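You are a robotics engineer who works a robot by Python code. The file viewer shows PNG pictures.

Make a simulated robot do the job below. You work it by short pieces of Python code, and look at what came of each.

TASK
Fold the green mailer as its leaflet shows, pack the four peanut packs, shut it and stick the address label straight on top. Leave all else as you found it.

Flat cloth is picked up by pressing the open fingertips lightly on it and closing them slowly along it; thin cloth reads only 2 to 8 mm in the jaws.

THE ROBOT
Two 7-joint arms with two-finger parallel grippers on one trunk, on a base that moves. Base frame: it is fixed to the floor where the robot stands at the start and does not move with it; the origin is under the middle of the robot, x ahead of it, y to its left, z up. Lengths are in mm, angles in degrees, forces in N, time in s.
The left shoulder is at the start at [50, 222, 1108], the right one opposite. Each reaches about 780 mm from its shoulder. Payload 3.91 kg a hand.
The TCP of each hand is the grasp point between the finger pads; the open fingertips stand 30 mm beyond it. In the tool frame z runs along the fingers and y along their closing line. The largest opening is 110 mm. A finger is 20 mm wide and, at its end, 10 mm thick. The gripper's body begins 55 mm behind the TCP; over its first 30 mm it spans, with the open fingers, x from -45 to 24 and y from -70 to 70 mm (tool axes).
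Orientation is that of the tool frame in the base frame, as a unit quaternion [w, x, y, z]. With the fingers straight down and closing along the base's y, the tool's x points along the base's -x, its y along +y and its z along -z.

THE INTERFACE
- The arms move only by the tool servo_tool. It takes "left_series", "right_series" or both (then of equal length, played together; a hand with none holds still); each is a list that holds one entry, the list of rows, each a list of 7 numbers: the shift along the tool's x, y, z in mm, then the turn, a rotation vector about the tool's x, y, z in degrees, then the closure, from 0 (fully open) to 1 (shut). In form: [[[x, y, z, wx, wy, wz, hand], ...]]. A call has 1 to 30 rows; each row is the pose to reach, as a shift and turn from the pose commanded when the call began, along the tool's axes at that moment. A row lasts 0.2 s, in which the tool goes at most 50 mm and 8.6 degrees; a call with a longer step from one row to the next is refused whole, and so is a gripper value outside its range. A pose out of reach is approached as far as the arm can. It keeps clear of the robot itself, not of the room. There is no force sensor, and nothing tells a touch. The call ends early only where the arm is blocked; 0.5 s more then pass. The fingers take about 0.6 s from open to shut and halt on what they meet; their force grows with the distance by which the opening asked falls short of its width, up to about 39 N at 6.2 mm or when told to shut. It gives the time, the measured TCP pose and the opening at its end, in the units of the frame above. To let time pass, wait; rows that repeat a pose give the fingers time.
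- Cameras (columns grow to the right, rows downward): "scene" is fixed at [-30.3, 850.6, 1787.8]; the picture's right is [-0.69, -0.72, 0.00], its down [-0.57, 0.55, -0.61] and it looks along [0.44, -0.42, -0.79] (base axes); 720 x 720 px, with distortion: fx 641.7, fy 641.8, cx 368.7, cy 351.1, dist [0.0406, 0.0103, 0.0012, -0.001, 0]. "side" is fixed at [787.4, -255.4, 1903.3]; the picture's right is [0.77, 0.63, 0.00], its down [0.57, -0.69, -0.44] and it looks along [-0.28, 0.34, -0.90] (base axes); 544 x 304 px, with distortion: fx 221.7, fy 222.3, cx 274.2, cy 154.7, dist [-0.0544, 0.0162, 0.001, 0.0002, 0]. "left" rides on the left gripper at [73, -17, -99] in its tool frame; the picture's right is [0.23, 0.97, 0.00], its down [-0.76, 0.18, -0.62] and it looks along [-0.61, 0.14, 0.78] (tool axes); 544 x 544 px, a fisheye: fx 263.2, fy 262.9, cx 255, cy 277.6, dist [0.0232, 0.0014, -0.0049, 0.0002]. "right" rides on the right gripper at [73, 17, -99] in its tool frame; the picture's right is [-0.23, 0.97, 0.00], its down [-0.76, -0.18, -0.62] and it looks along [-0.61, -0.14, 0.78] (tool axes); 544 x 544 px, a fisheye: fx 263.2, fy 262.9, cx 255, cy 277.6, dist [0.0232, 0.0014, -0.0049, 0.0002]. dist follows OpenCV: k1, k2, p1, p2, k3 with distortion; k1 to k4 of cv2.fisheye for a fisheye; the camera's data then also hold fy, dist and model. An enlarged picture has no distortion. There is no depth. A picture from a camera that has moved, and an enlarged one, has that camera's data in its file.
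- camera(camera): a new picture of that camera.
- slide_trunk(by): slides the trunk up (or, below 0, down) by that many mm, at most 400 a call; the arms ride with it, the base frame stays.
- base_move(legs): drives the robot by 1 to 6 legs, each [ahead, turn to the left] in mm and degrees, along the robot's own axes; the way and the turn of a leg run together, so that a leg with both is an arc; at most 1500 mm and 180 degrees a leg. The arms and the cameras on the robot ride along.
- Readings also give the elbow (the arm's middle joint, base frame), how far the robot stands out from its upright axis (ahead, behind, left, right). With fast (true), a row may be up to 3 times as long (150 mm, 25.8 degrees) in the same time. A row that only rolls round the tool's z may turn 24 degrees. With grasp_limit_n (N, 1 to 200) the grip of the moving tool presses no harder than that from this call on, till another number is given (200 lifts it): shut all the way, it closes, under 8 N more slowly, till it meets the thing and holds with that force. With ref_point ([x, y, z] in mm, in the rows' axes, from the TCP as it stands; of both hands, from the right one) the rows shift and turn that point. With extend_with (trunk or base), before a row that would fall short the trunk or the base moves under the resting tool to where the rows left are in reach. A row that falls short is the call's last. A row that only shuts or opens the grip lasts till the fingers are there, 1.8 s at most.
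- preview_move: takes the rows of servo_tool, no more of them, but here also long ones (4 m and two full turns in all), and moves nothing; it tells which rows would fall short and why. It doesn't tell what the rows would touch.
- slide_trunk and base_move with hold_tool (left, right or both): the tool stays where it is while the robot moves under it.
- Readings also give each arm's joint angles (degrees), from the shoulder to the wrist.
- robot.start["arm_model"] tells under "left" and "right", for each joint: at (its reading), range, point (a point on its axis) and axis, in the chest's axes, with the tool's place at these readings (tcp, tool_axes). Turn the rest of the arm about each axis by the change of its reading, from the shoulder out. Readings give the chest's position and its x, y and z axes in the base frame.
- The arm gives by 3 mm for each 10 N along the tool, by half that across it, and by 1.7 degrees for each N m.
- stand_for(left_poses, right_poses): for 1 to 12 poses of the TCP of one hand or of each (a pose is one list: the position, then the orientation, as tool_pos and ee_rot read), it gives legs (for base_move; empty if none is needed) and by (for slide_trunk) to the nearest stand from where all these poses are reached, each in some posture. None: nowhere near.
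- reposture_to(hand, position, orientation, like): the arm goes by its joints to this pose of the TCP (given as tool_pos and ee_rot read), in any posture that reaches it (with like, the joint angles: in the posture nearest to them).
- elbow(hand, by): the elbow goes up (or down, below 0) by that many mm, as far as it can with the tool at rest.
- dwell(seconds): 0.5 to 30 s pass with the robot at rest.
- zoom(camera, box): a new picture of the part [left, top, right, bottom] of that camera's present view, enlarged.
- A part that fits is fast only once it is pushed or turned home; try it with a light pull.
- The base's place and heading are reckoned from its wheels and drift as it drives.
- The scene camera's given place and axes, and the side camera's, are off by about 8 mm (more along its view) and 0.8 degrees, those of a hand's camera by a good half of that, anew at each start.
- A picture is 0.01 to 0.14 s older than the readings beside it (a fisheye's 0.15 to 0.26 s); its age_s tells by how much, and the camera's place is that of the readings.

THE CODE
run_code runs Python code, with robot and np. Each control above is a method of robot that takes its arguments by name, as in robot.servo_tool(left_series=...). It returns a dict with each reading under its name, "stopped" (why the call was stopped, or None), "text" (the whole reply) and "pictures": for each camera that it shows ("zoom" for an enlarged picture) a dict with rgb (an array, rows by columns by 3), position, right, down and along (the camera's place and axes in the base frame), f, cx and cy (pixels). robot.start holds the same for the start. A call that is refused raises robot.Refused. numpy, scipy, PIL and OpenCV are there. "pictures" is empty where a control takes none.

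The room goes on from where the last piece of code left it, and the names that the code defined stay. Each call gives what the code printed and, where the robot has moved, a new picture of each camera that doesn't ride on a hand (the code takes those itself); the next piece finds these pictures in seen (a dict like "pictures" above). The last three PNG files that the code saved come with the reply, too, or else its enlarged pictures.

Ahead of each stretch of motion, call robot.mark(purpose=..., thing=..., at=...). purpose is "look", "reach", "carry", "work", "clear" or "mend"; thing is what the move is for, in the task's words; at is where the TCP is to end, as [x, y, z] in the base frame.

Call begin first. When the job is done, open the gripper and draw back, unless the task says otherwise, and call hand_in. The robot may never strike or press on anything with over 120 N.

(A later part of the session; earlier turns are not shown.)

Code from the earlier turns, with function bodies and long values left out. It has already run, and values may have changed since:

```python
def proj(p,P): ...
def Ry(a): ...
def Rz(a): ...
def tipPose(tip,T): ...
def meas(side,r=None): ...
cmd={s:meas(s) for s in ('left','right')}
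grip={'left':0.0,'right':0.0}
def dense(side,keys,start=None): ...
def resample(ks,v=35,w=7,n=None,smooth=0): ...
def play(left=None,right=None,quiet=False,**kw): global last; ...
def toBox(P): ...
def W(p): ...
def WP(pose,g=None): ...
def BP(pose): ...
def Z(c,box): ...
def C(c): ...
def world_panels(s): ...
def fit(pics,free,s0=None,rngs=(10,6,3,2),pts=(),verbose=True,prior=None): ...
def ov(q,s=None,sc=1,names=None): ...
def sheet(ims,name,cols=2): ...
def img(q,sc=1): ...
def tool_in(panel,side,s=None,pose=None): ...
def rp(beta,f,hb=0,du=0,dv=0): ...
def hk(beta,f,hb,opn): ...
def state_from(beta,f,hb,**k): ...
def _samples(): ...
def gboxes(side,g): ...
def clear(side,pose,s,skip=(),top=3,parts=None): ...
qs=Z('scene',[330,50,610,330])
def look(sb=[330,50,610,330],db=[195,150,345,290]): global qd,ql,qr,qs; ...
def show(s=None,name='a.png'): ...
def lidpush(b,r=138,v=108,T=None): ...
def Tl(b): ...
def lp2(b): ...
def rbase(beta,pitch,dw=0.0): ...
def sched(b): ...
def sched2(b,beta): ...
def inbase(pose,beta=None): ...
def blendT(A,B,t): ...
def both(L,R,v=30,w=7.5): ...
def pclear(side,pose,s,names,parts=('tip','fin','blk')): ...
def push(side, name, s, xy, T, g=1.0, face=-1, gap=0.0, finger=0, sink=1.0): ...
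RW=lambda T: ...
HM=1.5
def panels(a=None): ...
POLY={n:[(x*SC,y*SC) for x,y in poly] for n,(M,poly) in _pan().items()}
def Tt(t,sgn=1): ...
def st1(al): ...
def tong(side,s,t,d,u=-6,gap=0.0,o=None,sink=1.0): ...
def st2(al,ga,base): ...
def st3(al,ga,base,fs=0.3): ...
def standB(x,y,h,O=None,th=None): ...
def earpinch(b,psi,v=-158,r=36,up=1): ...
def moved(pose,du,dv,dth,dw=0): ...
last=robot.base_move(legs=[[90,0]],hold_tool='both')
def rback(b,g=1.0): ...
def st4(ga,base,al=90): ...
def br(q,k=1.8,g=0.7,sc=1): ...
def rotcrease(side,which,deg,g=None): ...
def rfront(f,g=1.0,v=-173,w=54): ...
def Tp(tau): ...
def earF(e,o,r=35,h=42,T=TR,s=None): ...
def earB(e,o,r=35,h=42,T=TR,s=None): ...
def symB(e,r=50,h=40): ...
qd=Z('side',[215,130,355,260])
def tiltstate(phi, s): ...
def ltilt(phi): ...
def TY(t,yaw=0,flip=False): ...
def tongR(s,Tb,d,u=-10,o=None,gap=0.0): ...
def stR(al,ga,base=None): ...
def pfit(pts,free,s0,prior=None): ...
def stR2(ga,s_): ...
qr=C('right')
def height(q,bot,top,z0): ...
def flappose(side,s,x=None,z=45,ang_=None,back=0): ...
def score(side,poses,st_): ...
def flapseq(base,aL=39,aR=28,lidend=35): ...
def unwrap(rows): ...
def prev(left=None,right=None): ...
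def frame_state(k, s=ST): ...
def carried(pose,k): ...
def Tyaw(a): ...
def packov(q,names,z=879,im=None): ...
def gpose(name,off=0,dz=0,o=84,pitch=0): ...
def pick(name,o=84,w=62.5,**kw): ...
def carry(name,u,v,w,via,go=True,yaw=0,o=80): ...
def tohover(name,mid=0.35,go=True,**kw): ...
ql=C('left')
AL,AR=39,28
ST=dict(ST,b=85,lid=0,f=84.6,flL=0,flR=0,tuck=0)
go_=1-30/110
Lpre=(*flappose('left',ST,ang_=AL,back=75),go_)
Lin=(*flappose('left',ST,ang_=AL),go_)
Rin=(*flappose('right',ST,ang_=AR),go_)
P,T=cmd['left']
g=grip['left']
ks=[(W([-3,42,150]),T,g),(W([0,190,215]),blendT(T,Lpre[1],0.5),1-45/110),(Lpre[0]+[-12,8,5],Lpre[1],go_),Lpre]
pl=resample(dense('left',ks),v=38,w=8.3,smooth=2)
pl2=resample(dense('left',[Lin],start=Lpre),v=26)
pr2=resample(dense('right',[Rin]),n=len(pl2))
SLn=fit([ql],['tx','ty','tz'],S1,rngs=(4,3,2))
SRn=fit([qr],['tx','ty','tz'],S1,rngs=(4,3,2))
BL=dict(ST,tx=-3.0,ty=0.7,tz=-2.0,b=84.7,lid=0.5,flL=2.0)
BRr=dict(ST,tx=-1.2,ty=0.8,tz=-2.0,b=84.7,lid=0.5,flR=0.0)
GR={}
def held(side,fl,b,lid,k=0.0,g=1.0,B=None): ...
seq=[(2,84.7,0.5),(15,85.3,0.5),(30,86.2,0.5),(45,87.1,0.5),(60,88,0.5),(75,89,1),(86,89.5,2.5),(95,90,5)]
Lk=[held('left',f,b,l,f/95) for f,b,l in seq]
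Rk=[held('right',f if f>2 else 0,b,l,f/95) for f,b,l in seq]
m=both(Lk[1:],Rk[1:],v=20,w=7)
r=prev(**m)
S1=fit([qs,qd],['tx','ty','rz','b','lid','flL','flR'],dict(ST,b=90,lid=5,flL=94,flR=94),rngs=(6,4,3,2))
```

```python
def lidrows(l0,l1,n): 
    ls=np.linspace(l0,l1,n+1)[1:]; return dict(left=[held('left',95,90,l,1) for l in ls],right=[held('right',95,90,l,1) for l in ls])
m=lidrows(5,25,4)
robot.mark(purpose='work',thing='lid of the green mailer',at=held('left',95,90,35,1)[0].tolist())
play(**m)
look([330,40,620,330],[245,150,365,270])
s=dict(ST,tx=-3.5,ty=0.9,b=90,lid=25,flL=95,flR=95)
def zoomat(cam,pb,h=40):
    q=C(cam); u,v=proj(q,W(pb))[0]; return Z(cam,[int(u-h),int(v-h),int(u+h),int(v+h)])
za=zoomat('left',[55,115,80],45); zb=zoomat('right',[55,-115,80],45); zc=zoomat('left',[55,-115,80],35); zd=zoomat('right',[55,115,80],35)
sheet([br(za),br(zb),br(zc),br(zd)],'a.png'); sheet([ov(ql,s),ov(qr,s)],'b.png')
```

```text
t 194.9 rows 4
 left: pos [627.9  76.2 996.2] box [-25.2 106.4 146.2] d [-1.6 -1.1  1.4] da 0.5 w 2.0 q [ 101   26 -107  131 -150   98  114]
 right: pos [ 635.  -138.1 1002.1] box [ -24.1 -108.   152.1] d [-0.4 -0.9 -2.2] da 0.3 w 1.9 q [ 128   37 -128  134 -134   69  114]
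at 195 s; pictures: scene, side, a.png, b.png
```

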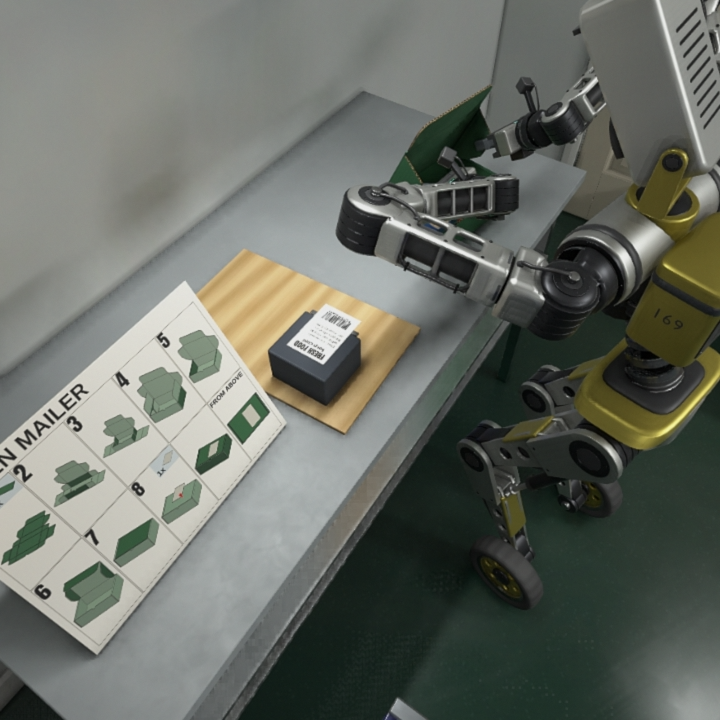

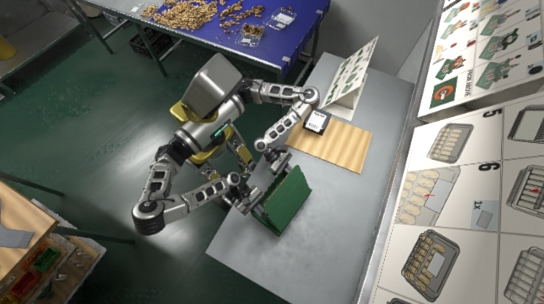

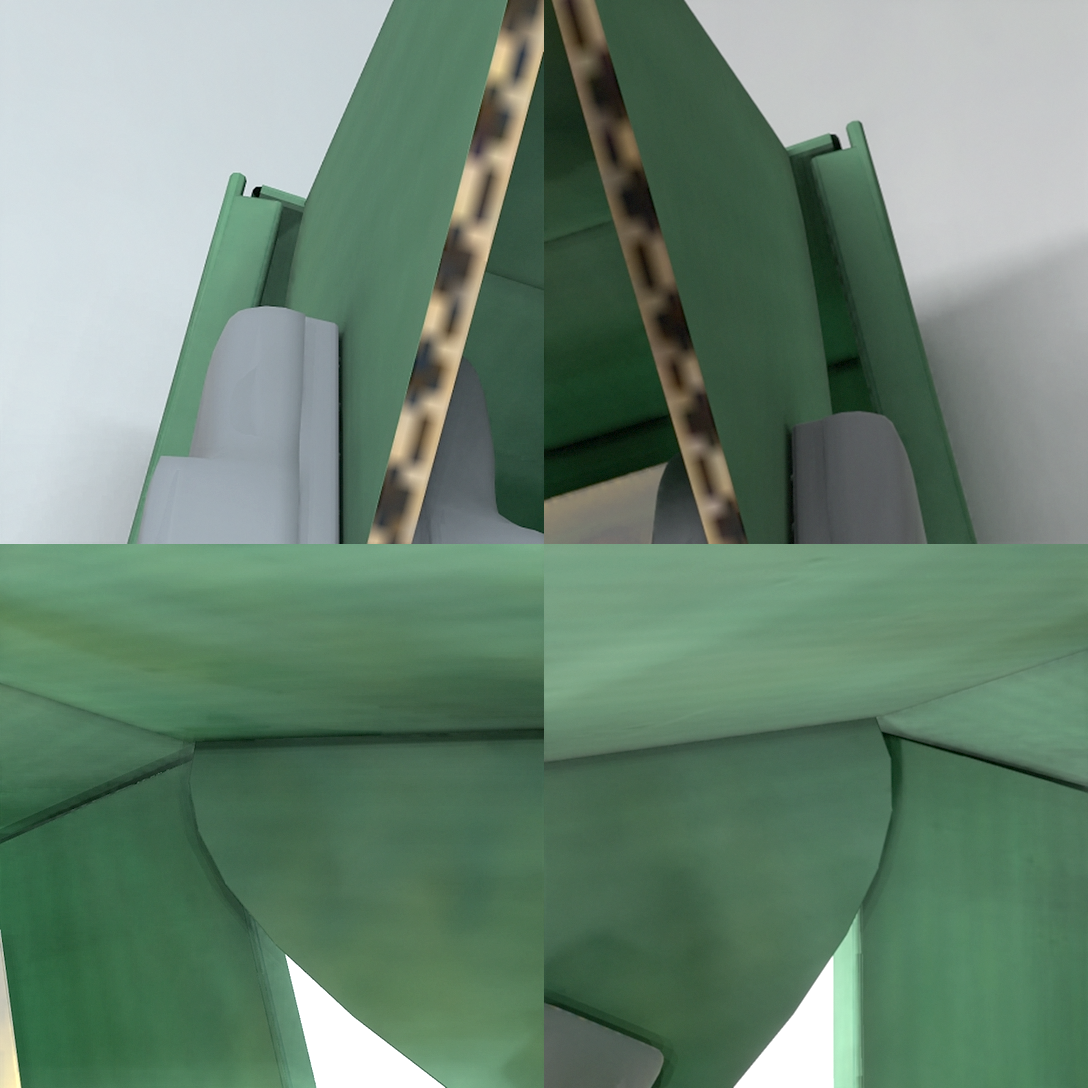

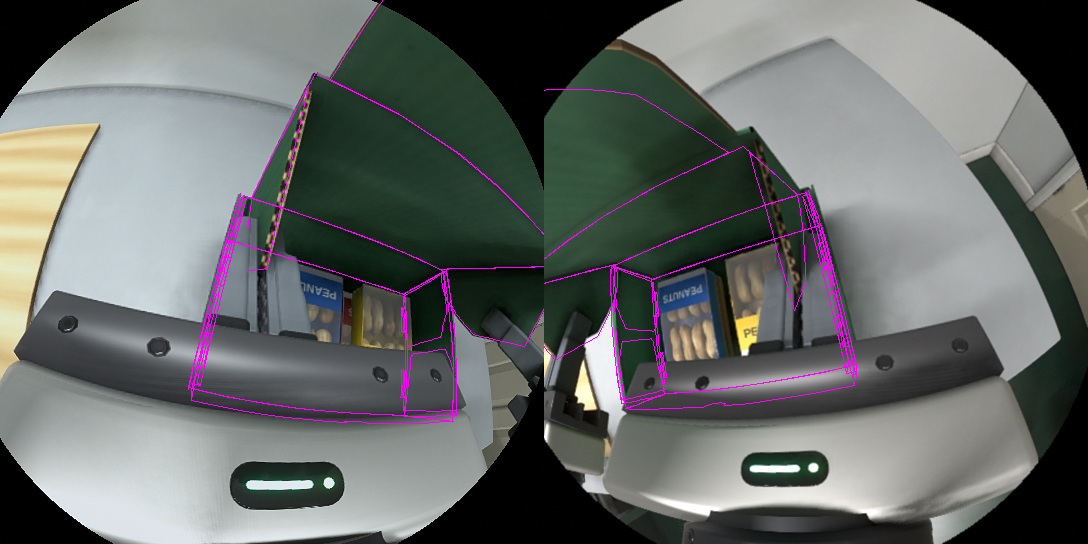

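```python
for le in (38,36,35,33):
    m=lidrows(25,le,3); r=prev(**m)
    if 'every row' in r['text']: break
print(le,[clear(sd,m[sd][-1],dict(s,lid=le),top=2,skip=('flL','flR')) for sd in m])
play(**m)
look([330,40,620,330],[245,150,365,270])
s=dict(s,lid=le)
zc=zoomat('left',[55,-115,80],35); zd=zoomat('right',[55,115,80],35)
S1=fit([qs,qd],['tx','ty','rz','b','lid','tuck'],s,rngs=(5,3,2))
sheet([br(zc),br(zd),ov(qs,S1,0.75),ov(qd,S1)],'a.png'); sheet([ov(ql,S1),ov(qr,S1)],'b.png')
```

```text
3 rows: every row is in reach
38 [[(14.5, 'body', 'front'), (16.1, 'body', 'feL')], [(16.6, 'cam', 'tuck'), (28.4, 'tip+', 'iR')]]
t 196.1 rows 3
 left: pos [615.9  74.9 971.5] box [-37.3 105.5 121.5] d [-0.7 -2.1  1.3] da 0.4 w 2.0 q [ 105   16 -126  132 -162  106  134]
 right: pos [ 619.9 -137.7  978. ] box [ -39.2 -107.2  128. ] d [-0.4 -0.1 -1.3] da 0.3 w 1.9 q [ 119   33 -133  140 -159   84  129]
n [38, 55] tx=1.0(0.3) ty=-0.7(0.4) rz=0.3(0.1) b=95.2(0.9) lid=31.7(1.4) tuck=-2.1(1.9)
at 196 s; pictures: scene, side, a.png, b.png
```

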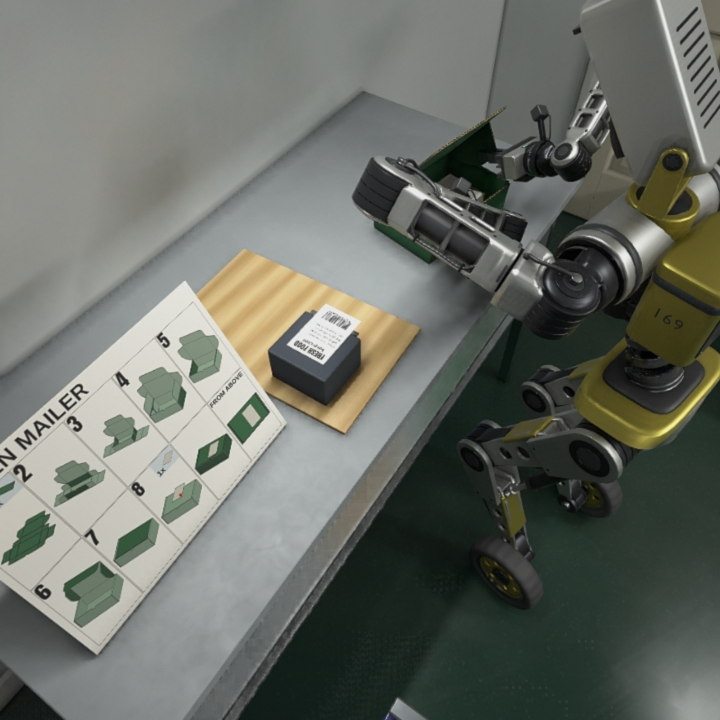

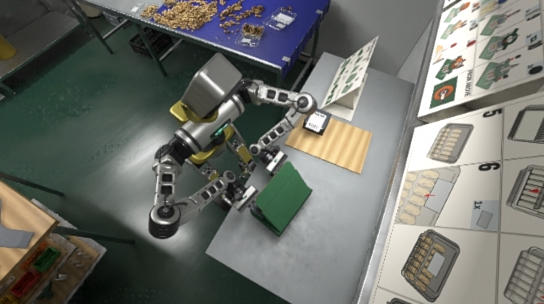

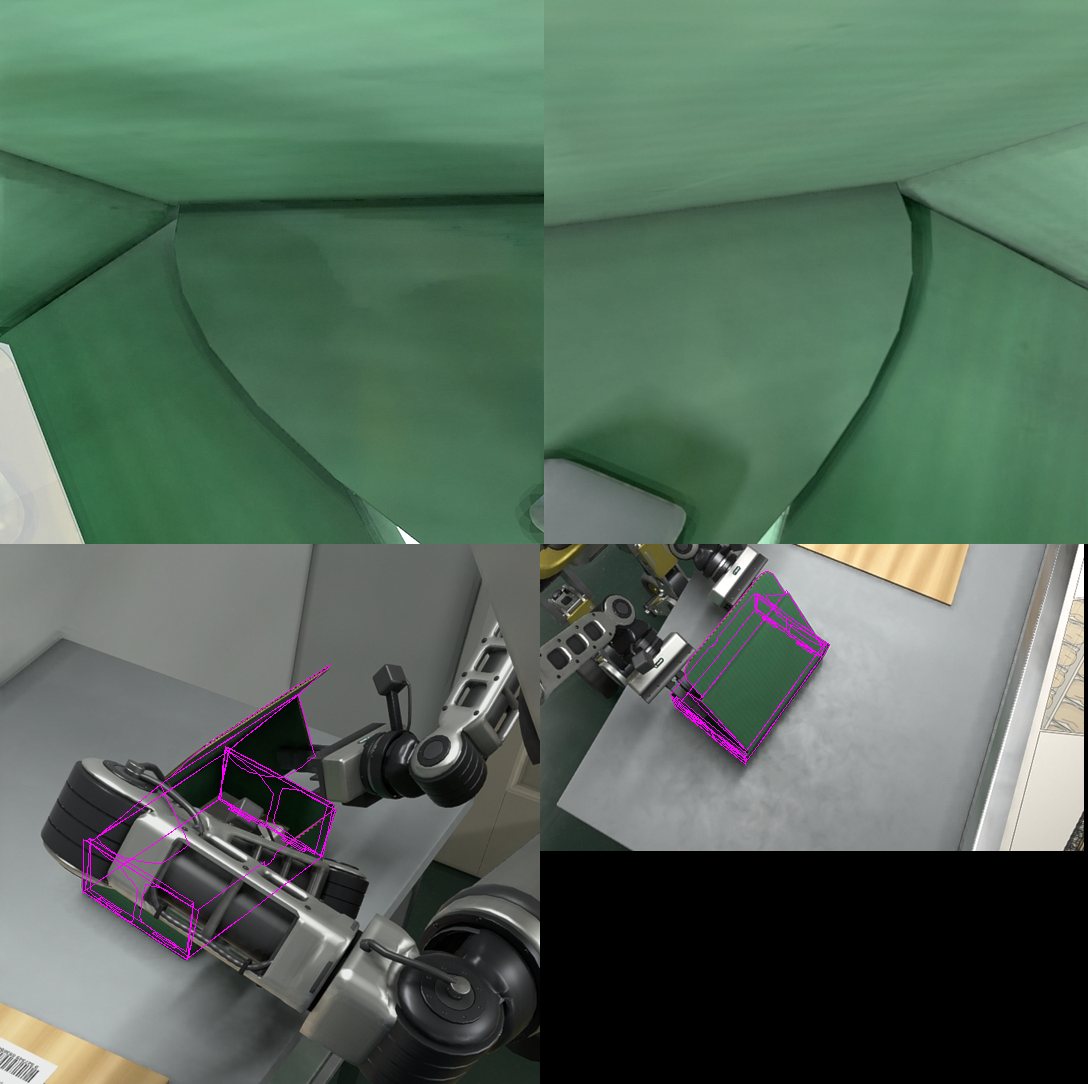

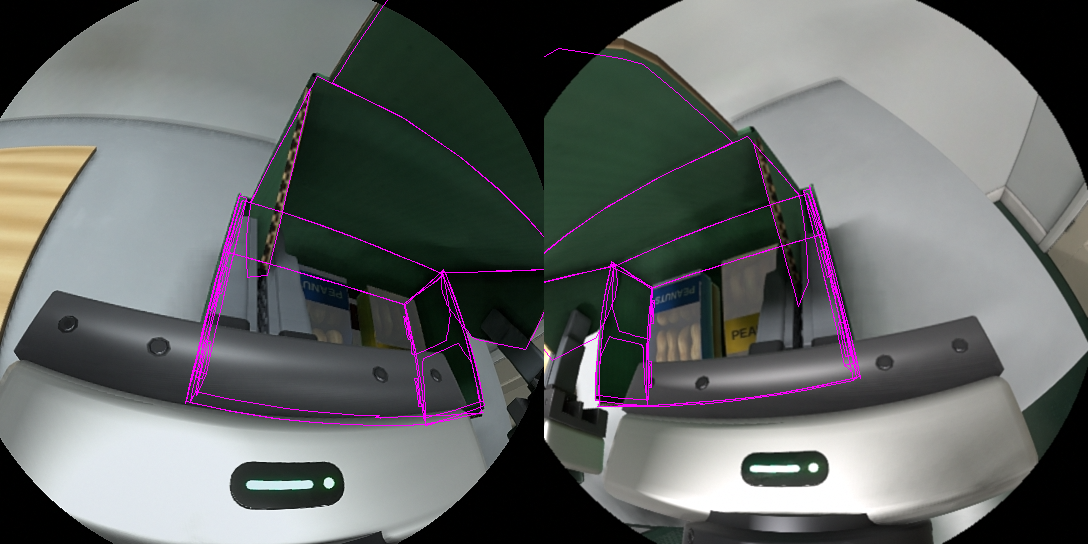

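```python
qs2=Z('scene',[380,90,540,270]); qd2=Z('side',[245,155,320,240])
for b0 in (90.5,94):
    S1=fit([qs2,qd2],['tx','ty','rz','lid'],dict(s,b=b0,lid=127.5-b0,tuck=0,tx=-3+(b0-90.5)),rngs=(4,3,2))
S1=fit([qs2,qd2],['tx','ty','rz','lid'],dict(s,b=90.5,lid=37,tuck=0),rngs=(4,3,2))
sheet([ov(qs2,S1),ov(qd2,S1,1.3)],'a.png'); sheet([br(qs2),br(qd2,sc=1.3)],'b.png')
```

```text
n [33, 53] tx=0.8(0.2) ty=0.3(0.3) rz=0.3(0.1) lid=37.8(0.1)
n [32, 54] tx=0.9(0.2) ty=-0.6(0.3) rz=0.4(0.1) lid=32.6(0.1)
n [32, 53] tx=0.8(0.2) ty=0.4(0.3) rz=0.3(0.1) lid=37.9(0.1)
at 196 s; pictures: a.png, b.png
```

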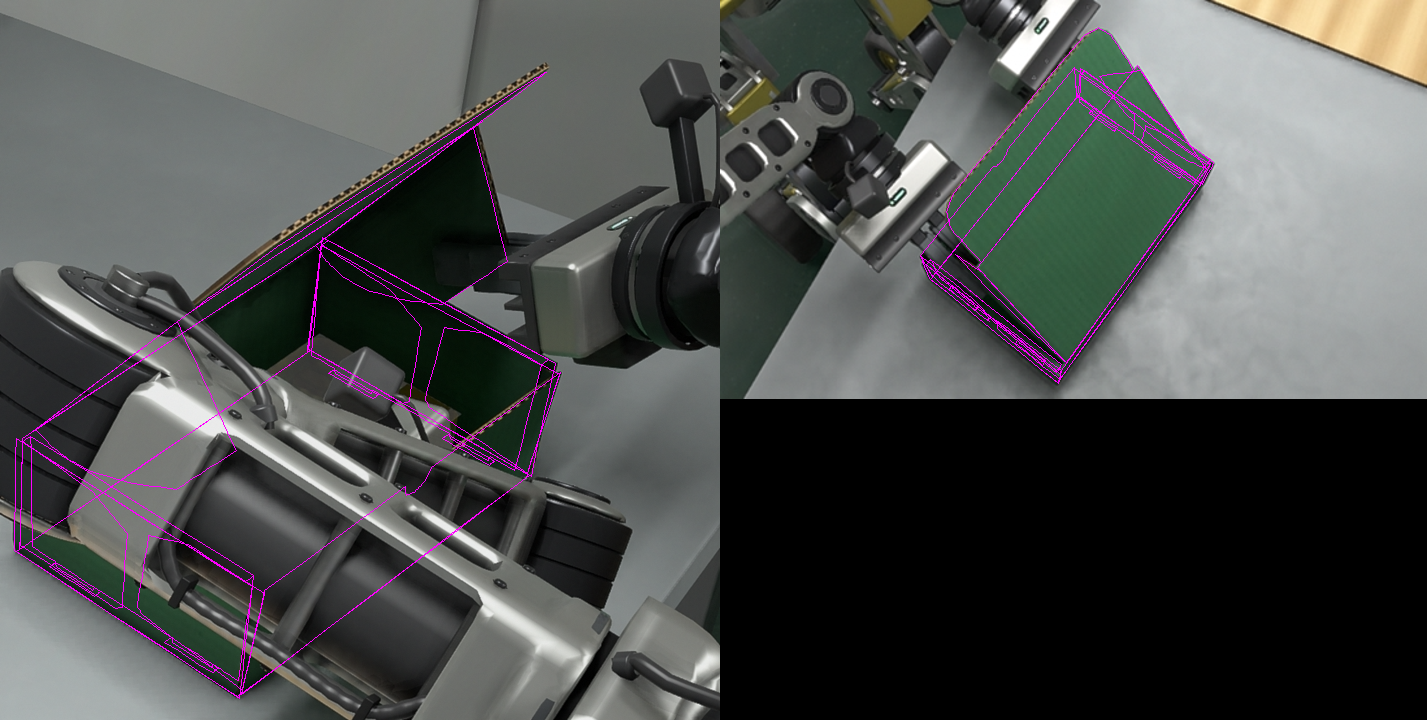

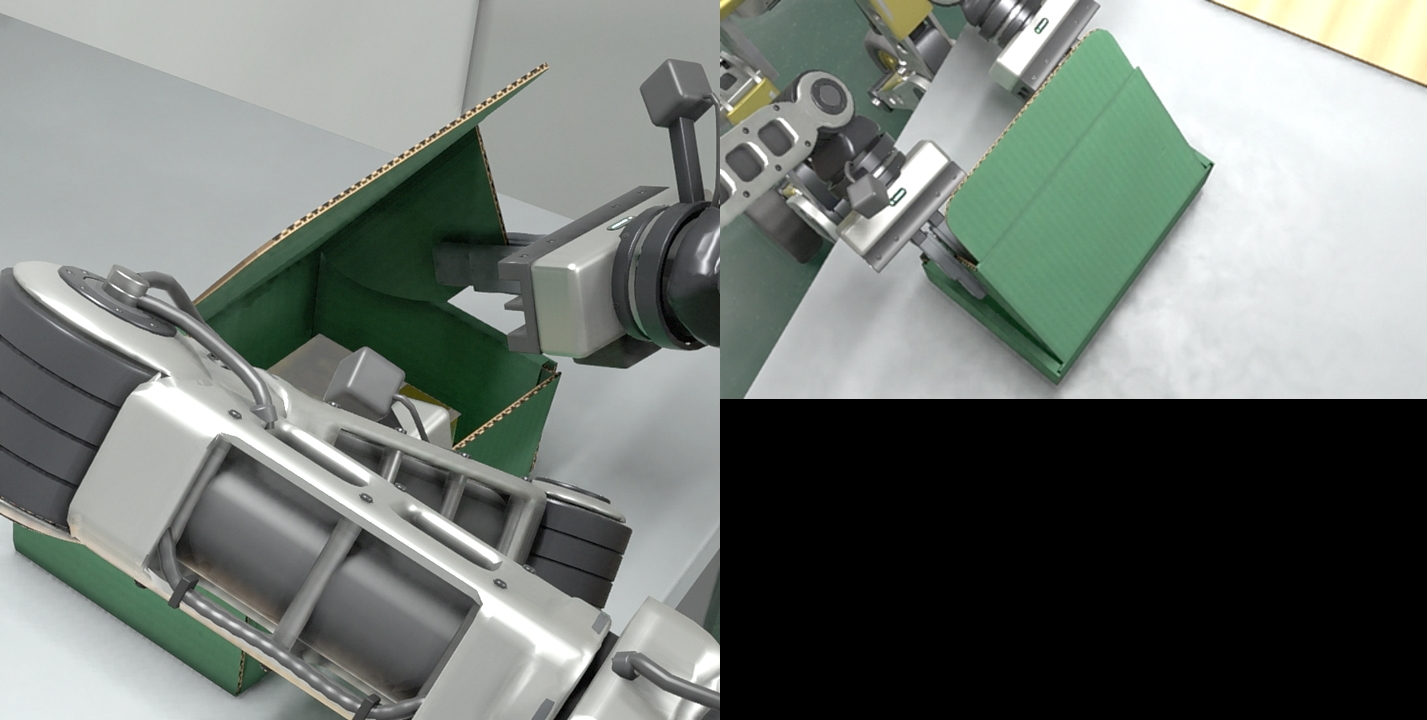

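```python
SC_=dict(S1,b=93.5,lid=33.4,tx=0.9,ty=-0.4,flL=95,flR=88)
TK3=TY(30,0,True)
def tuckpush(s,d=48,v=15,T=TK3,gap=0): return push('right','tuck',s,(308.8+d,v),RW(T),g=1.0,gap=gap)
Pb,Tb=BP(cmd['right'])
def rk_(dP,yaw,pitch,o):
    tip=Pb+30*Tb[:,2]; R=Rz(yaw)@Ry(pitch); T=R@Tb; return WP(tipPose(tip+np.array(dP),T),1-o/110)
T0p=tuckpush(dict(SC_,tuck=0),gap=14)
ks=[rk_([0,0,0],0,0,30),rk_([-30,-8,8],9,0,34),rk_([-52,-25,18],20,3,34),rk_([-50,-75,60],32,14,20),
    WP(tipPose([-45,-130,262],blendT(Rz(32)@Ry(14)@Tb,TK3,0.7)),1.0),WP(tipPose([-25,-20,272],TK3),1.0),T0p]
pa=[ks[0]]+resample(dense('right',ks[1:],start=ks[0]),v=30,w=8,smooth=1)
for p in pa: print(toBox(p[0]+30*p[1][:,2]).round(),clear('right',p,SC_,top=2))
TKs=[]
for th in (0,12,25,38,50,62,75,88,98,106):
    s=dict(SC_,tuck=th); p=tuckpush(s,d=48); TKs.append(p); print(th,toBox(p[0]+30*p[1][:,2]).round(),clear('right',p,s,top=2),clear('left',(*cmd['left'],0.98),s,top=1,skip=[k for k in POLY if k!='tuck']))
prev(right=pa+TKs)
```

```text
[ -11. -108.  117.] [(4.5, 'fin+', 'flR'), (4.5, 'tip+', 'flR')]
[ -36. -115.  124.] [(13.7, 'tip-', 'flR'), (14.1, 'fin-', 'flR')]
[ -53. -125.  130.] [(6.1, 'tip-', 'flR'), (22.5, 'fin-', 'flR')]
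[ -62. -142.  142.] [(17.1, 'tip-', 'flR'), (39.1, 'fin-', 'flR')]
[ -62. -161.  159.] [(35.8, 'tip-', 'flR'), (56.2, 'fin-', 'flR')]
[ -60. -171.  176.] [(49.7, 'tip-', 'flR'), (59.5, 'tip-', 'lid')]
[ -57. -170.  195.] [(52.0, 'tip-', 'tuck'), (55.6, 'tip-', 'lid')]
[ -54. -161.  211.] [(39.2, 'tip-', 'tuck'), (44.3, 'fin-', 'tuck')]
[ -51. -151.  227.] [(28.0, 'tip-', 'tuck'), (37.8, 'fin-', 'tuck')]
[ -48. -139.  243.] [(20.8, 'tip-', 'tuck'), (31.4, 'tip+', 'tuck')]
[ -43. -117.  255.] [(8.4, 'tip-', 'tuck'), (14.9, 'tip+', 'tuck')]
[-38. -94. 265.] [(9.8, 'tip+', 'tuck'), (11.6, 'tip-', 'tuck')]
[-33. -66. 268.] [(14.8, 'tip+', 'tuck'), (17.0, 'tip-', 'tuck')]
[-29. -38. 269.] [(19.2, 'tip+', 'tuck'), (21.9, 'tip-', 'tuck')]
[-25. -10. 267.] [(20.8, 'tip+', 'tuck'), (23.8, 'tip-', 'tuck')]
[-26.  14. 253.] [(12.2, 'tip+', 'tuck'), (15.2, 'tip-', 'tuck')]
0 [-37.  14. 245.] [(-0.7, 'tip+', 'tuck'), (1.8, 'tip-', 'tuck')] [(38.9, 'cam', 'tuck')]
12 [-47.  14. 239.] [(-0.6, 'tip+', 'tuck'), (2.1, 'tip-', 'tuck')] [(27.8, 'cam', 'tuck')]
25 [-55.  14. 230.] [(-0.5, 'tip+', 'tuck'), (2.5, 'tip-', 'tuck')] [(21.0, 'cam', 'tuck')]
38 [-62.  14. 219.] [(-0.8, 'tip+', 'tuck'), (3.2, 'tip-', 'tuck')] [(18.6, 'cam', 'tuck')]
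50 [-65.  14. 207.] [(-0.8, 'tip+', 'tuck'), (3.2, 'tip-', 'tuck')] [(19.1, 'cam', 'tuck')]
62 [-65.  14. 198.] [(-0.7, 'tip+', 'tuck'), (3.3, 'tip-', 'tuck')] [(22.2, 'cam', 'tuck')]
75 [-64.  14. 189.] [(-0.9, 'tip+', 'tuck'), (3.1, 'tip-', 'tuck')] [(12.7, 'body', 'tuck')]
88 [-61.  14. 179.] [(-0.6, 'tip+', 'tuck'), (1.7, 'tip-', 'tuck')] [(5.4, 'body', 'tuck')]
98 [-58.  14. 173.] [(-0.7, 'tip+', 'tuck'), (2.2, 'tip-', 'tuck')] [(8.1, 'blk+', 'tuck')]
106 [-54.  14. 168.] [(-0.7, 'tip+', 'tuck'), (1.8, 'tip-', 'tuck')] [(7.7, 'fin+', 'tuck')]
26 rows: right hand would fall short: row 2, 3, 4, 5, 6, 7, 8 (row 2: joint 4, 5 at its end (1 is at the shoulder); short by 13.0 mm and 3.0 degrees; another posture of the arm reaches the last pose; with extend_with the robot looks for a place from which the rows are in reach)
at 196 s; pictures: scene, side
```

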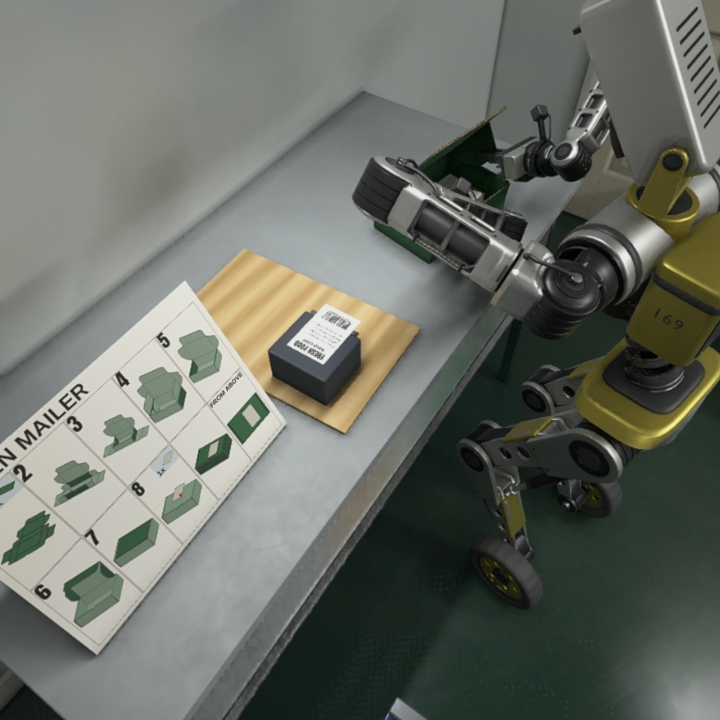

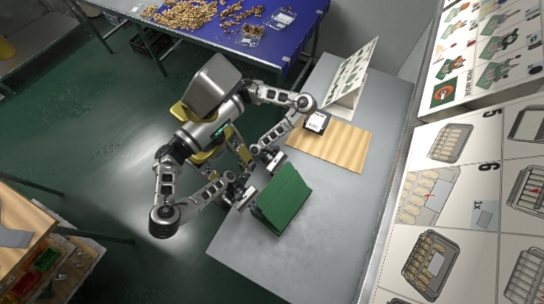

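```python
def rk2(tipin,yaw,pitch,o):
    T=Rz(yaw)@Ry(pitch)@Tb; yi=T[:,1] if T[1,1]>0 else -T[:,1]
    return WP(tipPose(np.array(tipin,float)-yi*o/2,T),1-o/110)
sh=toBox([230,-222,1108])
ks=[rk_([0,0,0],0,0,26),rk2([-10,-84,117],11,0,52),rk2([-18,-76,118],25,1,74),rk2([-36,-80,121],39,4,78),rk2([-58,-104,130],50,9,60),rk2([-62,-150,175],56,20,25),
    WP(tipPose([-40,-145,272],blendT(Rz(56)@Ry(20)@Tb,TK3,0.65)),1.0),WP(tipPose([-25,-20,274],TK3),1.0),T0p]
pa=[ks[0]]+resample(dense('right',ks[1:],start=ks[0]),v=30,w=7.5,smooth=1)
for p in pa: print(toBox(p[0]+30*p[1][:,2]).round(),round(110*(1-p[2])),round(np.linalg.norm(toBox(p[0]-190*p[1][:,2])-sh)),clear('right',p,SC_,top=2))
prev(right=pa+TKs)
```

```text
[ -11. -108.  117.] 26 239 [(2.5, 'fin+', 'flR'), (2.5, 'tip+', 'flR')]
[  -8. -109.  116.] 43 235 [(13.9, 'tip+', 'flR'), (15.1, 'fin+', 'flR')]
[  -6. -110.  116.] 57 236 [(21.9, 'tip+', 'flR'), (23.2, 'cam', 'tuck')]
[  -5. -110.  116.] 68 242 [(23.0, 'fin-', 'flR'), (26.6, 'tip+', 'flR')]
[  -7. -111.  117.] 75 251 [(21.2, 'fin-', 'flR'), (27.9, 'tip-', 'flR')]
[ -11. -111.  118.] 77 261 [(19.0, 'fin-', 'flR'), (24.5, 'tip-', 'flR')]
[ -20. -116.  122.] 73 271 [(15.3, 'fin-', 'flR'), (16.3, 'tip-', 'flR')]
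[ -34. -125.  130.] 61 279 [(9.9, 'tip-', 'flR'), (16.1, 'fin-', 'flR')]
[ -44. -139.  149.] 44 291 [(14.8, 'tip-', 'flR'), (34.0, 'tip+', 'flR')]
[ -48. -151.  171.] 30 306 [(33.0, 'tip-', 'flR'), (40.9, 'tip+', 'flR')]
[ -49. -154.  194.] 21 325 [(39.9, 'tip-', 'tuck'), (43.3, 'tip-', 'lid')]
[ -47. -153.  212.] 15 343 [(30.5, 'tip-', 'tuck'), (38.4, 'fin-', 'tuck')]
[ -45. -151.  229.] 11 362 [(25.9, 'tip-', 'tuck'), (38.8, 'fin-', 'tuck')]
[ -43. -149.  246.] 7 381 [(30.4, 'tip-', 'tuck'), (41.9, 'tip+', 'tuck')]
[ -40. -134.  257.] 4 398 [(24.9, 'tip-', 'tuck'), (32.4, 'tip+', 'tuck')]
[ -37. -119.  269.] 1 416 [(22.2, 'tip-', 'tuck'), (24.8, 'tip+', 'tuck')]
[-34. -95. 273.] 0 428 [(19.1, 'tip+', 'tuck'), (20.5, 'tip-', 'tuck')]
[-31. -66. 273.] 0 438 [(20.7, 'tip+', 'tuck'), (22.8, 'tip-', 'tuck')]
[-28. -38. 272.] 0 448 [(22.1, 'tip+', 'tuck'), (24.6, 'tip-', 'tuck')]
[-25. -10. 268.] 0 457 [(21.5, 'tip+', 'tuck'), (24.6, 'tip-', 'tuck')]
[-26.  14. 253.] 0 454 [(12.2, 'tip+', 'tuck'), (15.2, 'tip-', 'tuck')]
31 rows: right hand would fall short: row 3, 4, 5 (row 3: joint 3, 5 at its end (1 is at the shoulder); short by 6.0 mm and 7.0 degrees; another posture of the arm reaches the last pose; with extend_with the robot looks for a place from which the rows are in reach)
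at 196 s; pictures: scene, side
```

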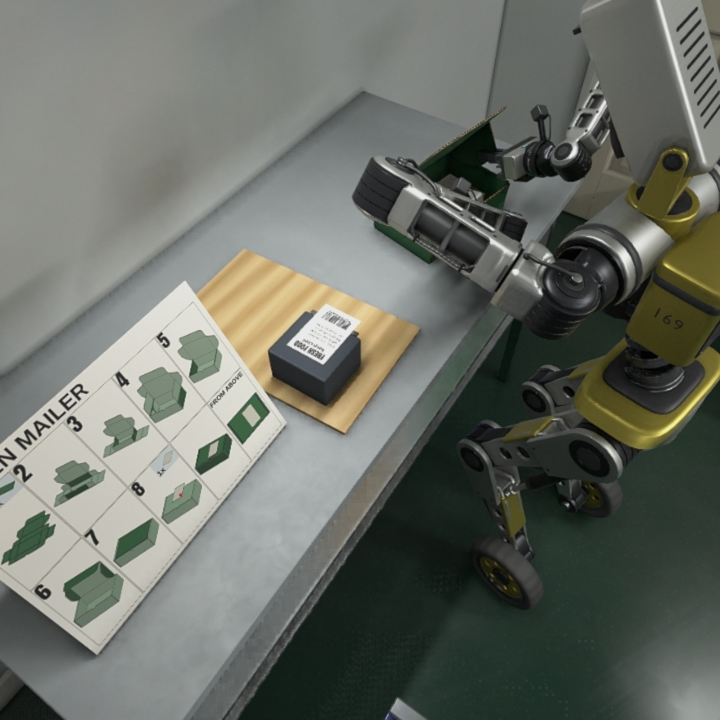

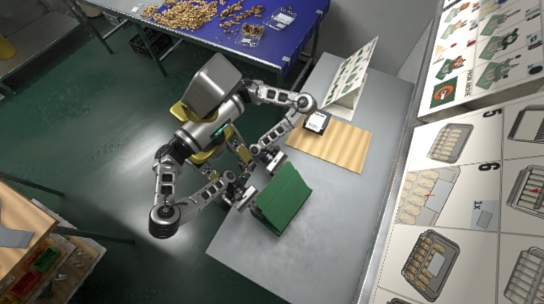

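```python
def trypath(p1,p2,p3):
    ks=[rk_([0,0,0],0,0,26),rk2([-8,-84,117],10,p1,52),rk2([-16,-76,118],24,p2,74),rk2([-34,-80,121],38,p3,78),rk2([-58,-104,130],50,p3+2,60),rk2([-62,-150,175],56,22,25),
    WP(tipPose([-40,-145,272],blendT(Rz(56)@Ry(22)@Tb,TK3,0.65)),1.0),WP(tipPose([-25,-20,274],TK3),1.0),T0p]
    return [ks[0]]+resample(dense('right',ks[1:],start=ks[0]),v=30,w=7.5,smooth=1)
for pp in [(4,7,10),(6,11,14),(8,14,17)]:
    pa=trypath(*pp); print(pp,[clear('right',p,SC_,top=1)[0][:2] for p in pa[:10]])
    r=prev(right=pa)
    if 'every row' in r['text']: break
```

```text
(4, 7, 10) [(2.5, 'fin+'), (14.4, 'cam'), (17.1, 'cam'), (21.2, 'cam'), (21.0, 'fin-'), (17.9, 'fin-'), (13.7, 'fin-'), (6.7, 'tip-'), (22.9, 'tip-'), (38.0, 'tip-')]
20 rows: every row is in reach
at 196 s; pictures: scene, side
```

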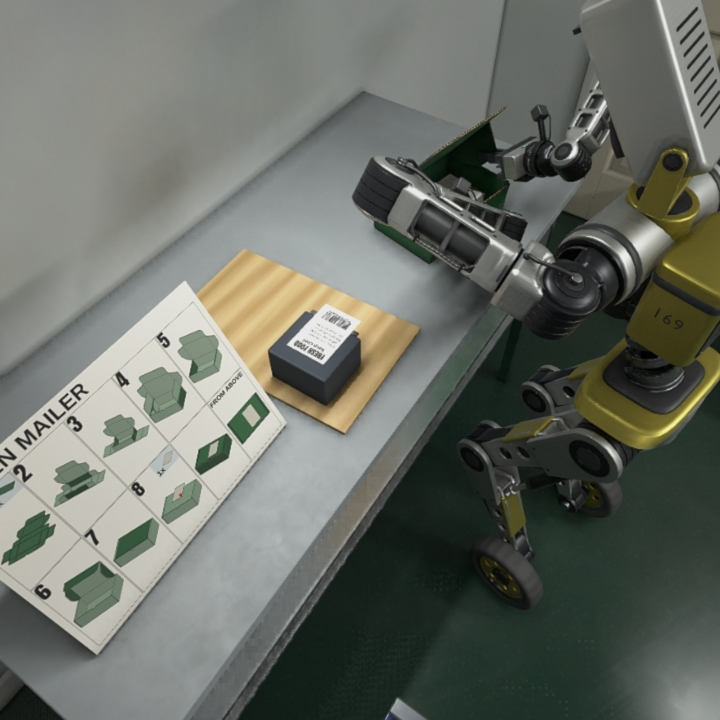

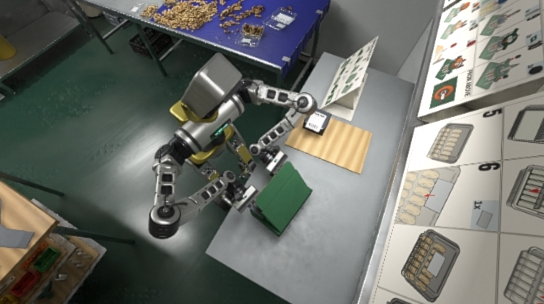

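```python
ks=[rk_([0,0,0],0,0,26),rk2([-8,-84,117],10,4,52),rk2([-16,-76,118],24,7,74),rk2([-38,-78,120],38,10,78),rk2([-66,-102,127],50,12,60),rk2([-66,-150,175],56,22,25),
    WP(tipPose([-40,-145,272],blendT(Rz(56)@Ry(22)@Tb,TK3,0.65)),1.0),WP(tipPose([-25,-20,276],TK3),1.0),tuckpush(dict(SC_,tuck=0),gap=18)]
pa=[ks[0]]+resample(dense('right',ks[1:],start=ks[0]),v=30,w=7.5,smooth=1)
print([clear('right',p,SC_,top=1)[0][:2] for p in pa])
r=prev(right=pa)
if 'every row' in r['text']:
    robot.mark(purpose='clear',thing='right flap of the green mailer lid',at=pa[9][0].tolist()); play(right=pa[:10])
    qd2=Z('side',[245,155,320,240]); S1=fit([qd2],['tx','ty','rz','lid'],SC_,rngs=(8,5,3,2))
    if abs(S1['rz']-0.3)<3.5 and abs(S1['lid']-33.4)<3:
        robot.mark(purpose='reach',thing='front tuck of the green mailer lid',at=pa[-1][0].tolist()); play(right=pa[10:])
look([330,40,620,330],[245,150,365,270]); qd2=Z('side',[245,155,320,240]); qs2=Z('scene',[380,90,540,270])
S1=fit([qs2,qd2],['tx','ty','rz','b','lid'],SC_,rngs=(6,4,3,2),prior={'b':2})
sheet([ov(qs2,S1,0.75),ov(qd2,S1),ov(ql,S1),ov(qr,S1)],'a.png')
```

```text
[(2.5, 'fin+'), (14.4, 'cam'), (17.1, 'cam'), (21.2, 'cam'), (22.1, 'fin-'), (21.1, 'fin-'), (18.8, 'fin-'), (12.7, 'tip-'), (25.4, 'tip-'), (40.0, 'tip-'), (36.2, 'tip-'), (27.3, 'tip-'), (27.5, 'tip-'), (27.1, 'tip-'), (21.8, 'tip-'), (20.7, 'tip+'), (21.0, 'tip+'), (23.3, 'tip+'), (23.9, 'tip+'), (16.2, 'tip+')]
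20 rows: every row is in reach
t 198.8 rows 10
 left: pos [615.3  76.9 971.5] box [-37.8 107.5 121.5] d [-1.2 -0.1  1.3] da 0.5 w 2.0 q [ 105   16 -125  132 -162  106  133]
 right: pos [ 594.1 -198.9 1051.7] box [ -66.7 -167.6  201.7] d [-1.8  0.7 -1. ] da 0.4 w 26.2 q [ 140   72 -129  124  -66   48   -3]
n [59] tx=1.6(0.3) ty=-0.2(0.3) rz=0.9(0.1) lid=33.0(0.1)
t 201.3 rows 10
 left: pos [615.2  76.9 971.6] box [-37.9 107.5 121.6] d [-1.3 -0.1  1.4] da 0.4 w 2.0 q [ 105   15 -126  132 -162  106  134]
 right: pos [ 632.6  -30.7 1130.9] box [-23.5  -0.6 280.9] d [-0.5 -0.  -0.5] da 0.5 w 0.1 q [ 132   26 -117   86  -31   67   44]
n [34, 35] tx=1.8(0.2) ty=-0.4(0.4) rz=1.2(0.1) b=96.3(1.1) lid=28.7(1.6)
at 201 s; pictures: scene, side, a.png
```

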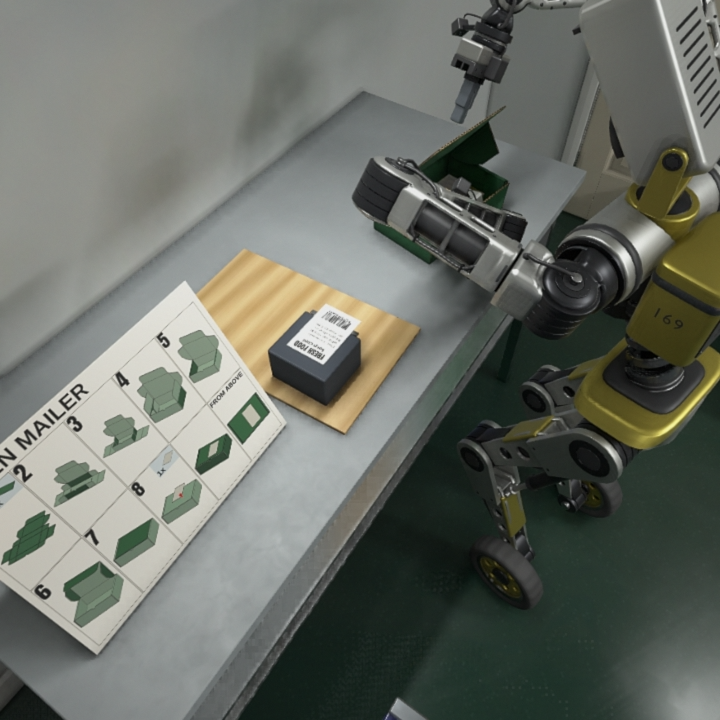

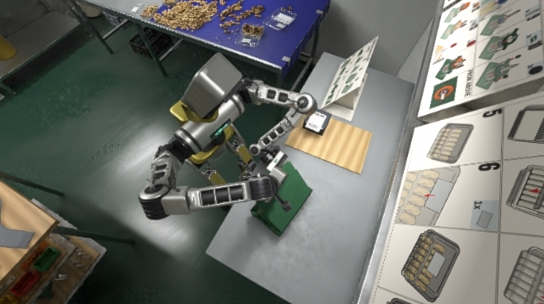

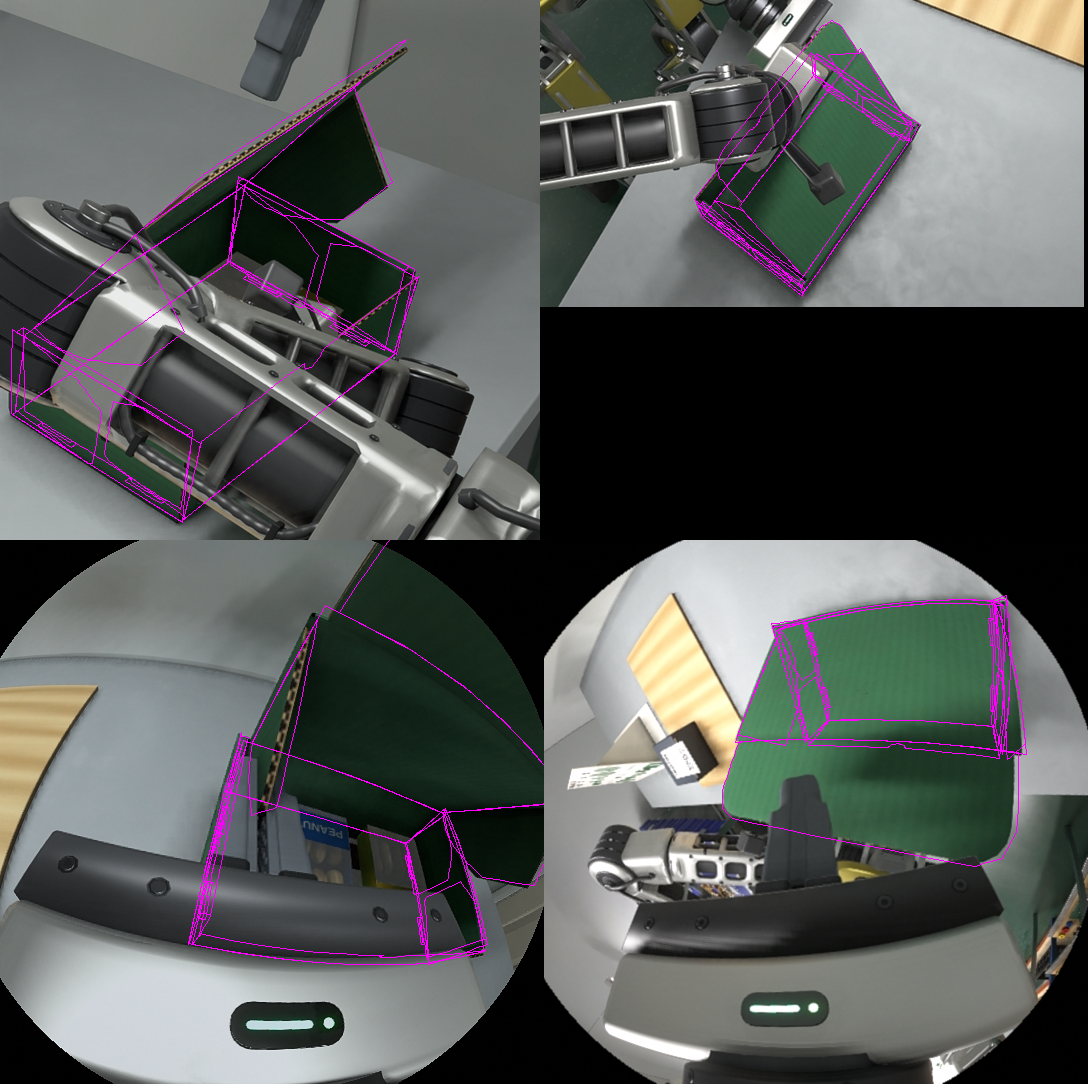

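```python
SRn=fit([qr],['tx','ty','tz','lid'],dict(S1,b=95,lid=31),rngs=(4,3,2),prior={'tz':2})
SLn=fit([ql],['tx','ty','tz','lid'],dict(S1,b=95,lid=31),rngs=(4,3,2),prior={'tz':2})
for s_ in (S1,SRn,SLn): print(toBox((world_panels(s_)['tuck'][0]@np.array([308.8,0,1.5,1]))[:3]))
SK=dict(SRn,flL=93,flR=88)
TKs=[tuckpush(dict(SK,tuck=th),d=48) for th in (0,12,25,38,50,62)]
robot.mark(purpose='work',thing='front tuck of the green mailer lid',at=TKs[-1][0].tolist())
play(right=resample(dense('right',TKs),v=12))
look([330,40,620,330],[245,150,365,270]); qd2=Z('side',[245,155,320,240]); qs2=Z('scene',[380,90,540,270])
S2=fit([qs2,qd2],['tx','ty','rz','lid','tuck'],dict(SK,tuck=55,tz=0),rngs=(8,6,4,3,2))
sheet([ov(qs2,S2,0.75),ov(qd2,S2),ov(ql,S2),ov(qr,S2)],'a.png')
```

```text
n [60] tx=0.7(0.3) ty=2.5(0.3) tz=-2.6(0.3) lid=30.6(0.2)
n [13] tx=20.8(21.5) ty=1.6(1.8) tz=2.7(0.9) lid=34.8(2.3)
[-15.4  -0.7 202.6]
[-16.3   2.2 199.1]
[ -5.1   1.  197.6]
t 203.0 rows 7
 left: pos [612.8  76.3 969.8] box [-40.3 106.9 119.8] d [-3.7 -0.6 -0.4] da 1.0 w 2.0 q [ 105   15 -126  132 -164  107  134]
 right: pos [ 592.1  -30.5 1079.5] box [-64.    0.8 229.5] d [ 0.9 -0.4  5. ] da 0.7 w 0.1 q [ 134   31 -121  102  -34   54   48]
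n [73, 42] tx=-0.7(0.2) ty=-0.6(0.2) rz=-0.9(0.1) lid=32.4(0.2) tuck=54.1(0.6)
at 203 s; pictures: scene, side, a.png
```

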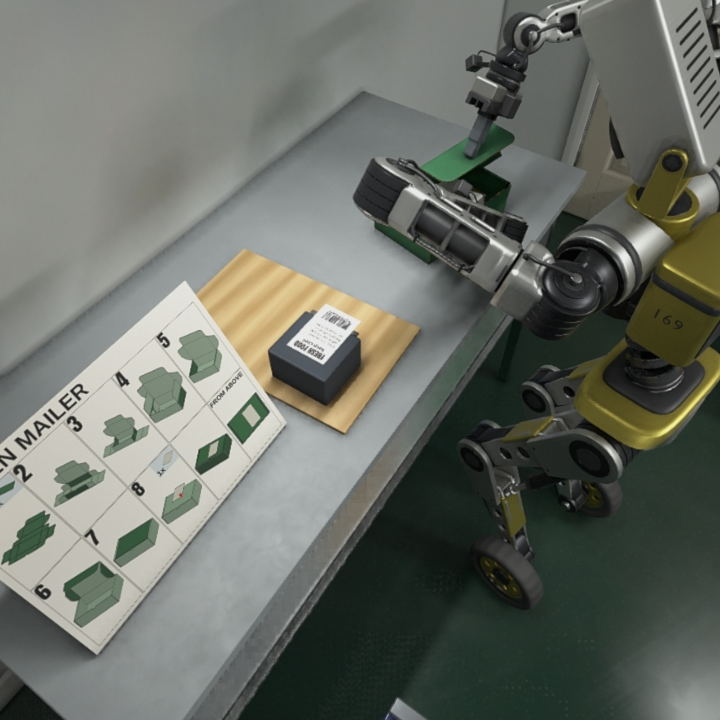

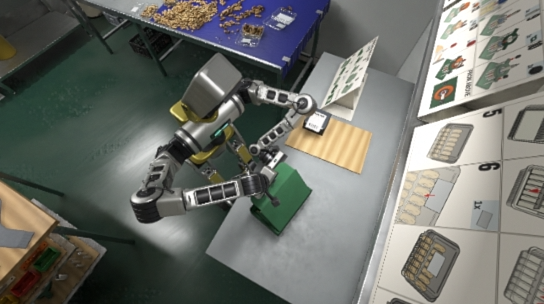

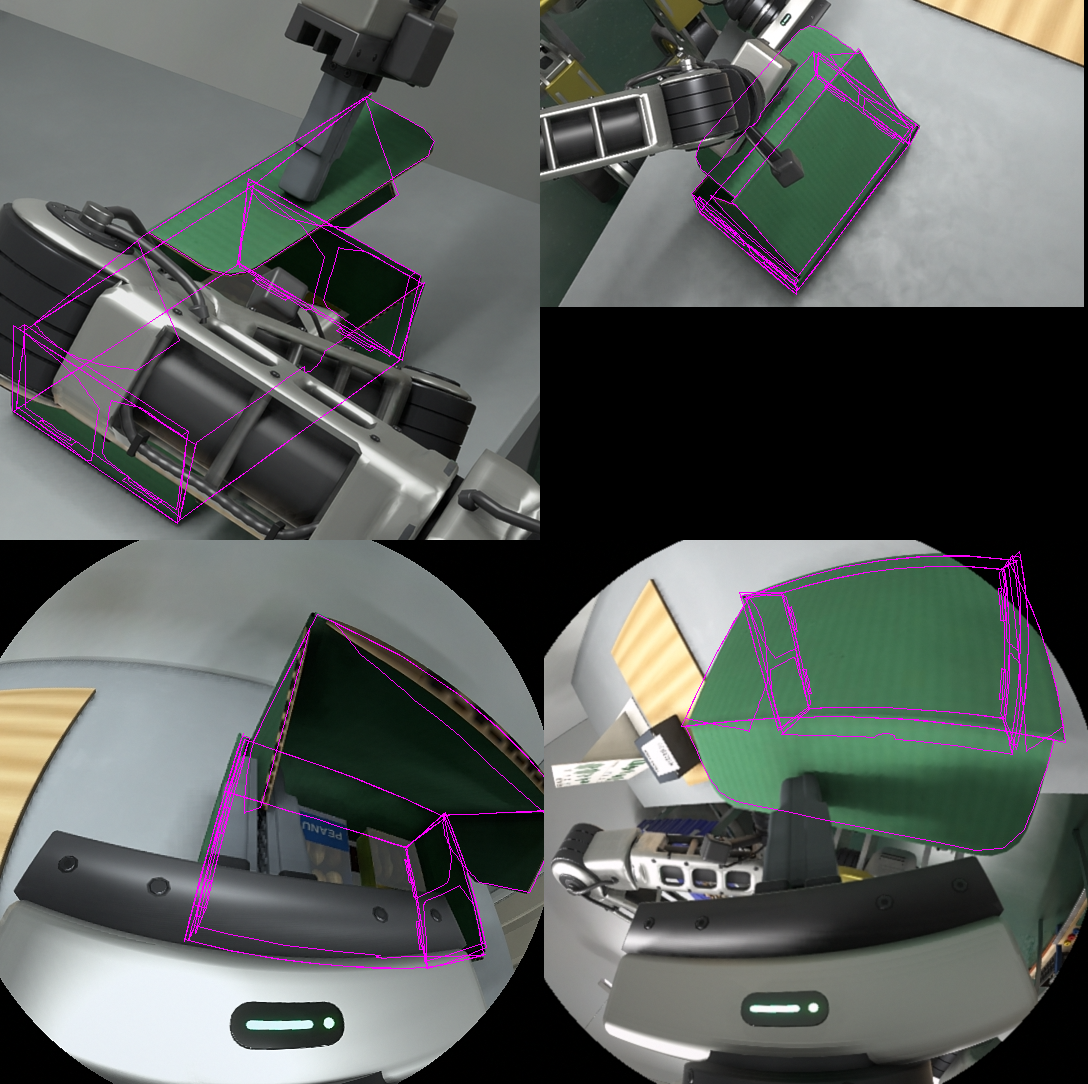

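```python
SRn=fit([qr],['tx','ty','tz','tuck'],dict(S2,tz=-2),rngs=(4,3,2),prior={'tz':2})
print(tool_in('tuck','right',SRn)[0]+30*tool_in('tuck','right',SRn)[1][:,2]-[308.8,0,0])
SK=dict(SRn)
def tkp(s,th,d=52,sink=5,v=15): return push('right','tuck',dict(s,tuck=th),(308.8+d,v),RW(TK3),g=1.0,sink=sink)
TKs=[tkp(SK,th) for th in (66,76,86)]
print([toBox(p[0]).round() for p in TKs],toBox(cmd['right'][0]))
play(right=resample(dense('right',TKs),v=9))
look([330,40,620,330],[245,150,365,270]); qd2=Z('side',[245,155,320,240]); qs2=Z('scene',[380,90,540,270])
S2=fit([qs2,qd2],['tx','ty','rz','lid','tuck'],dict(S2,tuck=84),rngs=(8,6,4,3,2))
print(clear('left',(*meas('left'),0.98),S2,top=2,skip=[k for k in POLY if k!='tuck']))
sheet([ov(qs2,S2,0.75),ov(qd2,S2),br(ql),ov(qr,S2)],'a.png')
```

```text
n [40] tx=-0.5(0.5) ty=-1.1(0.3) tz=-4.7(0.7) tuck=47.7(0.9)
[43.4 16.1 -4.3]
[array([-72.,   0., 211.]), array([-70.,  -0., 203.]), array([-67.,  -0., 195.])] [-64.9   1.2 224.5]
t 204.2 rows 4
 left: pos [614.1  76.3 970.4] box [-39.  106.9 120.4] d [-2.4 -0.6  0.2] da 0.5 w 2.0 q [ 105   16 -126  132 -163  106  134]
 right: pos [ 588.4  -32.7 1047.1] box [-67.8  -1.3 197.1] d [-1.  -1.3  2.1] da 0.4 w 0.1 q [ 132   31 -123  105  -37   50   48]
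n [51, 40] tx=-1.2(0.2) ty=0.6(0.3) rz=-0.9(0.1) lid=32.0(0.1) tuck=95.9(0.4)
[(8.1, 'blk+', 'tuck'), (11.9, 'fin+', 'tuck')]
at 204 s; pictures: scene, side, a.png
```

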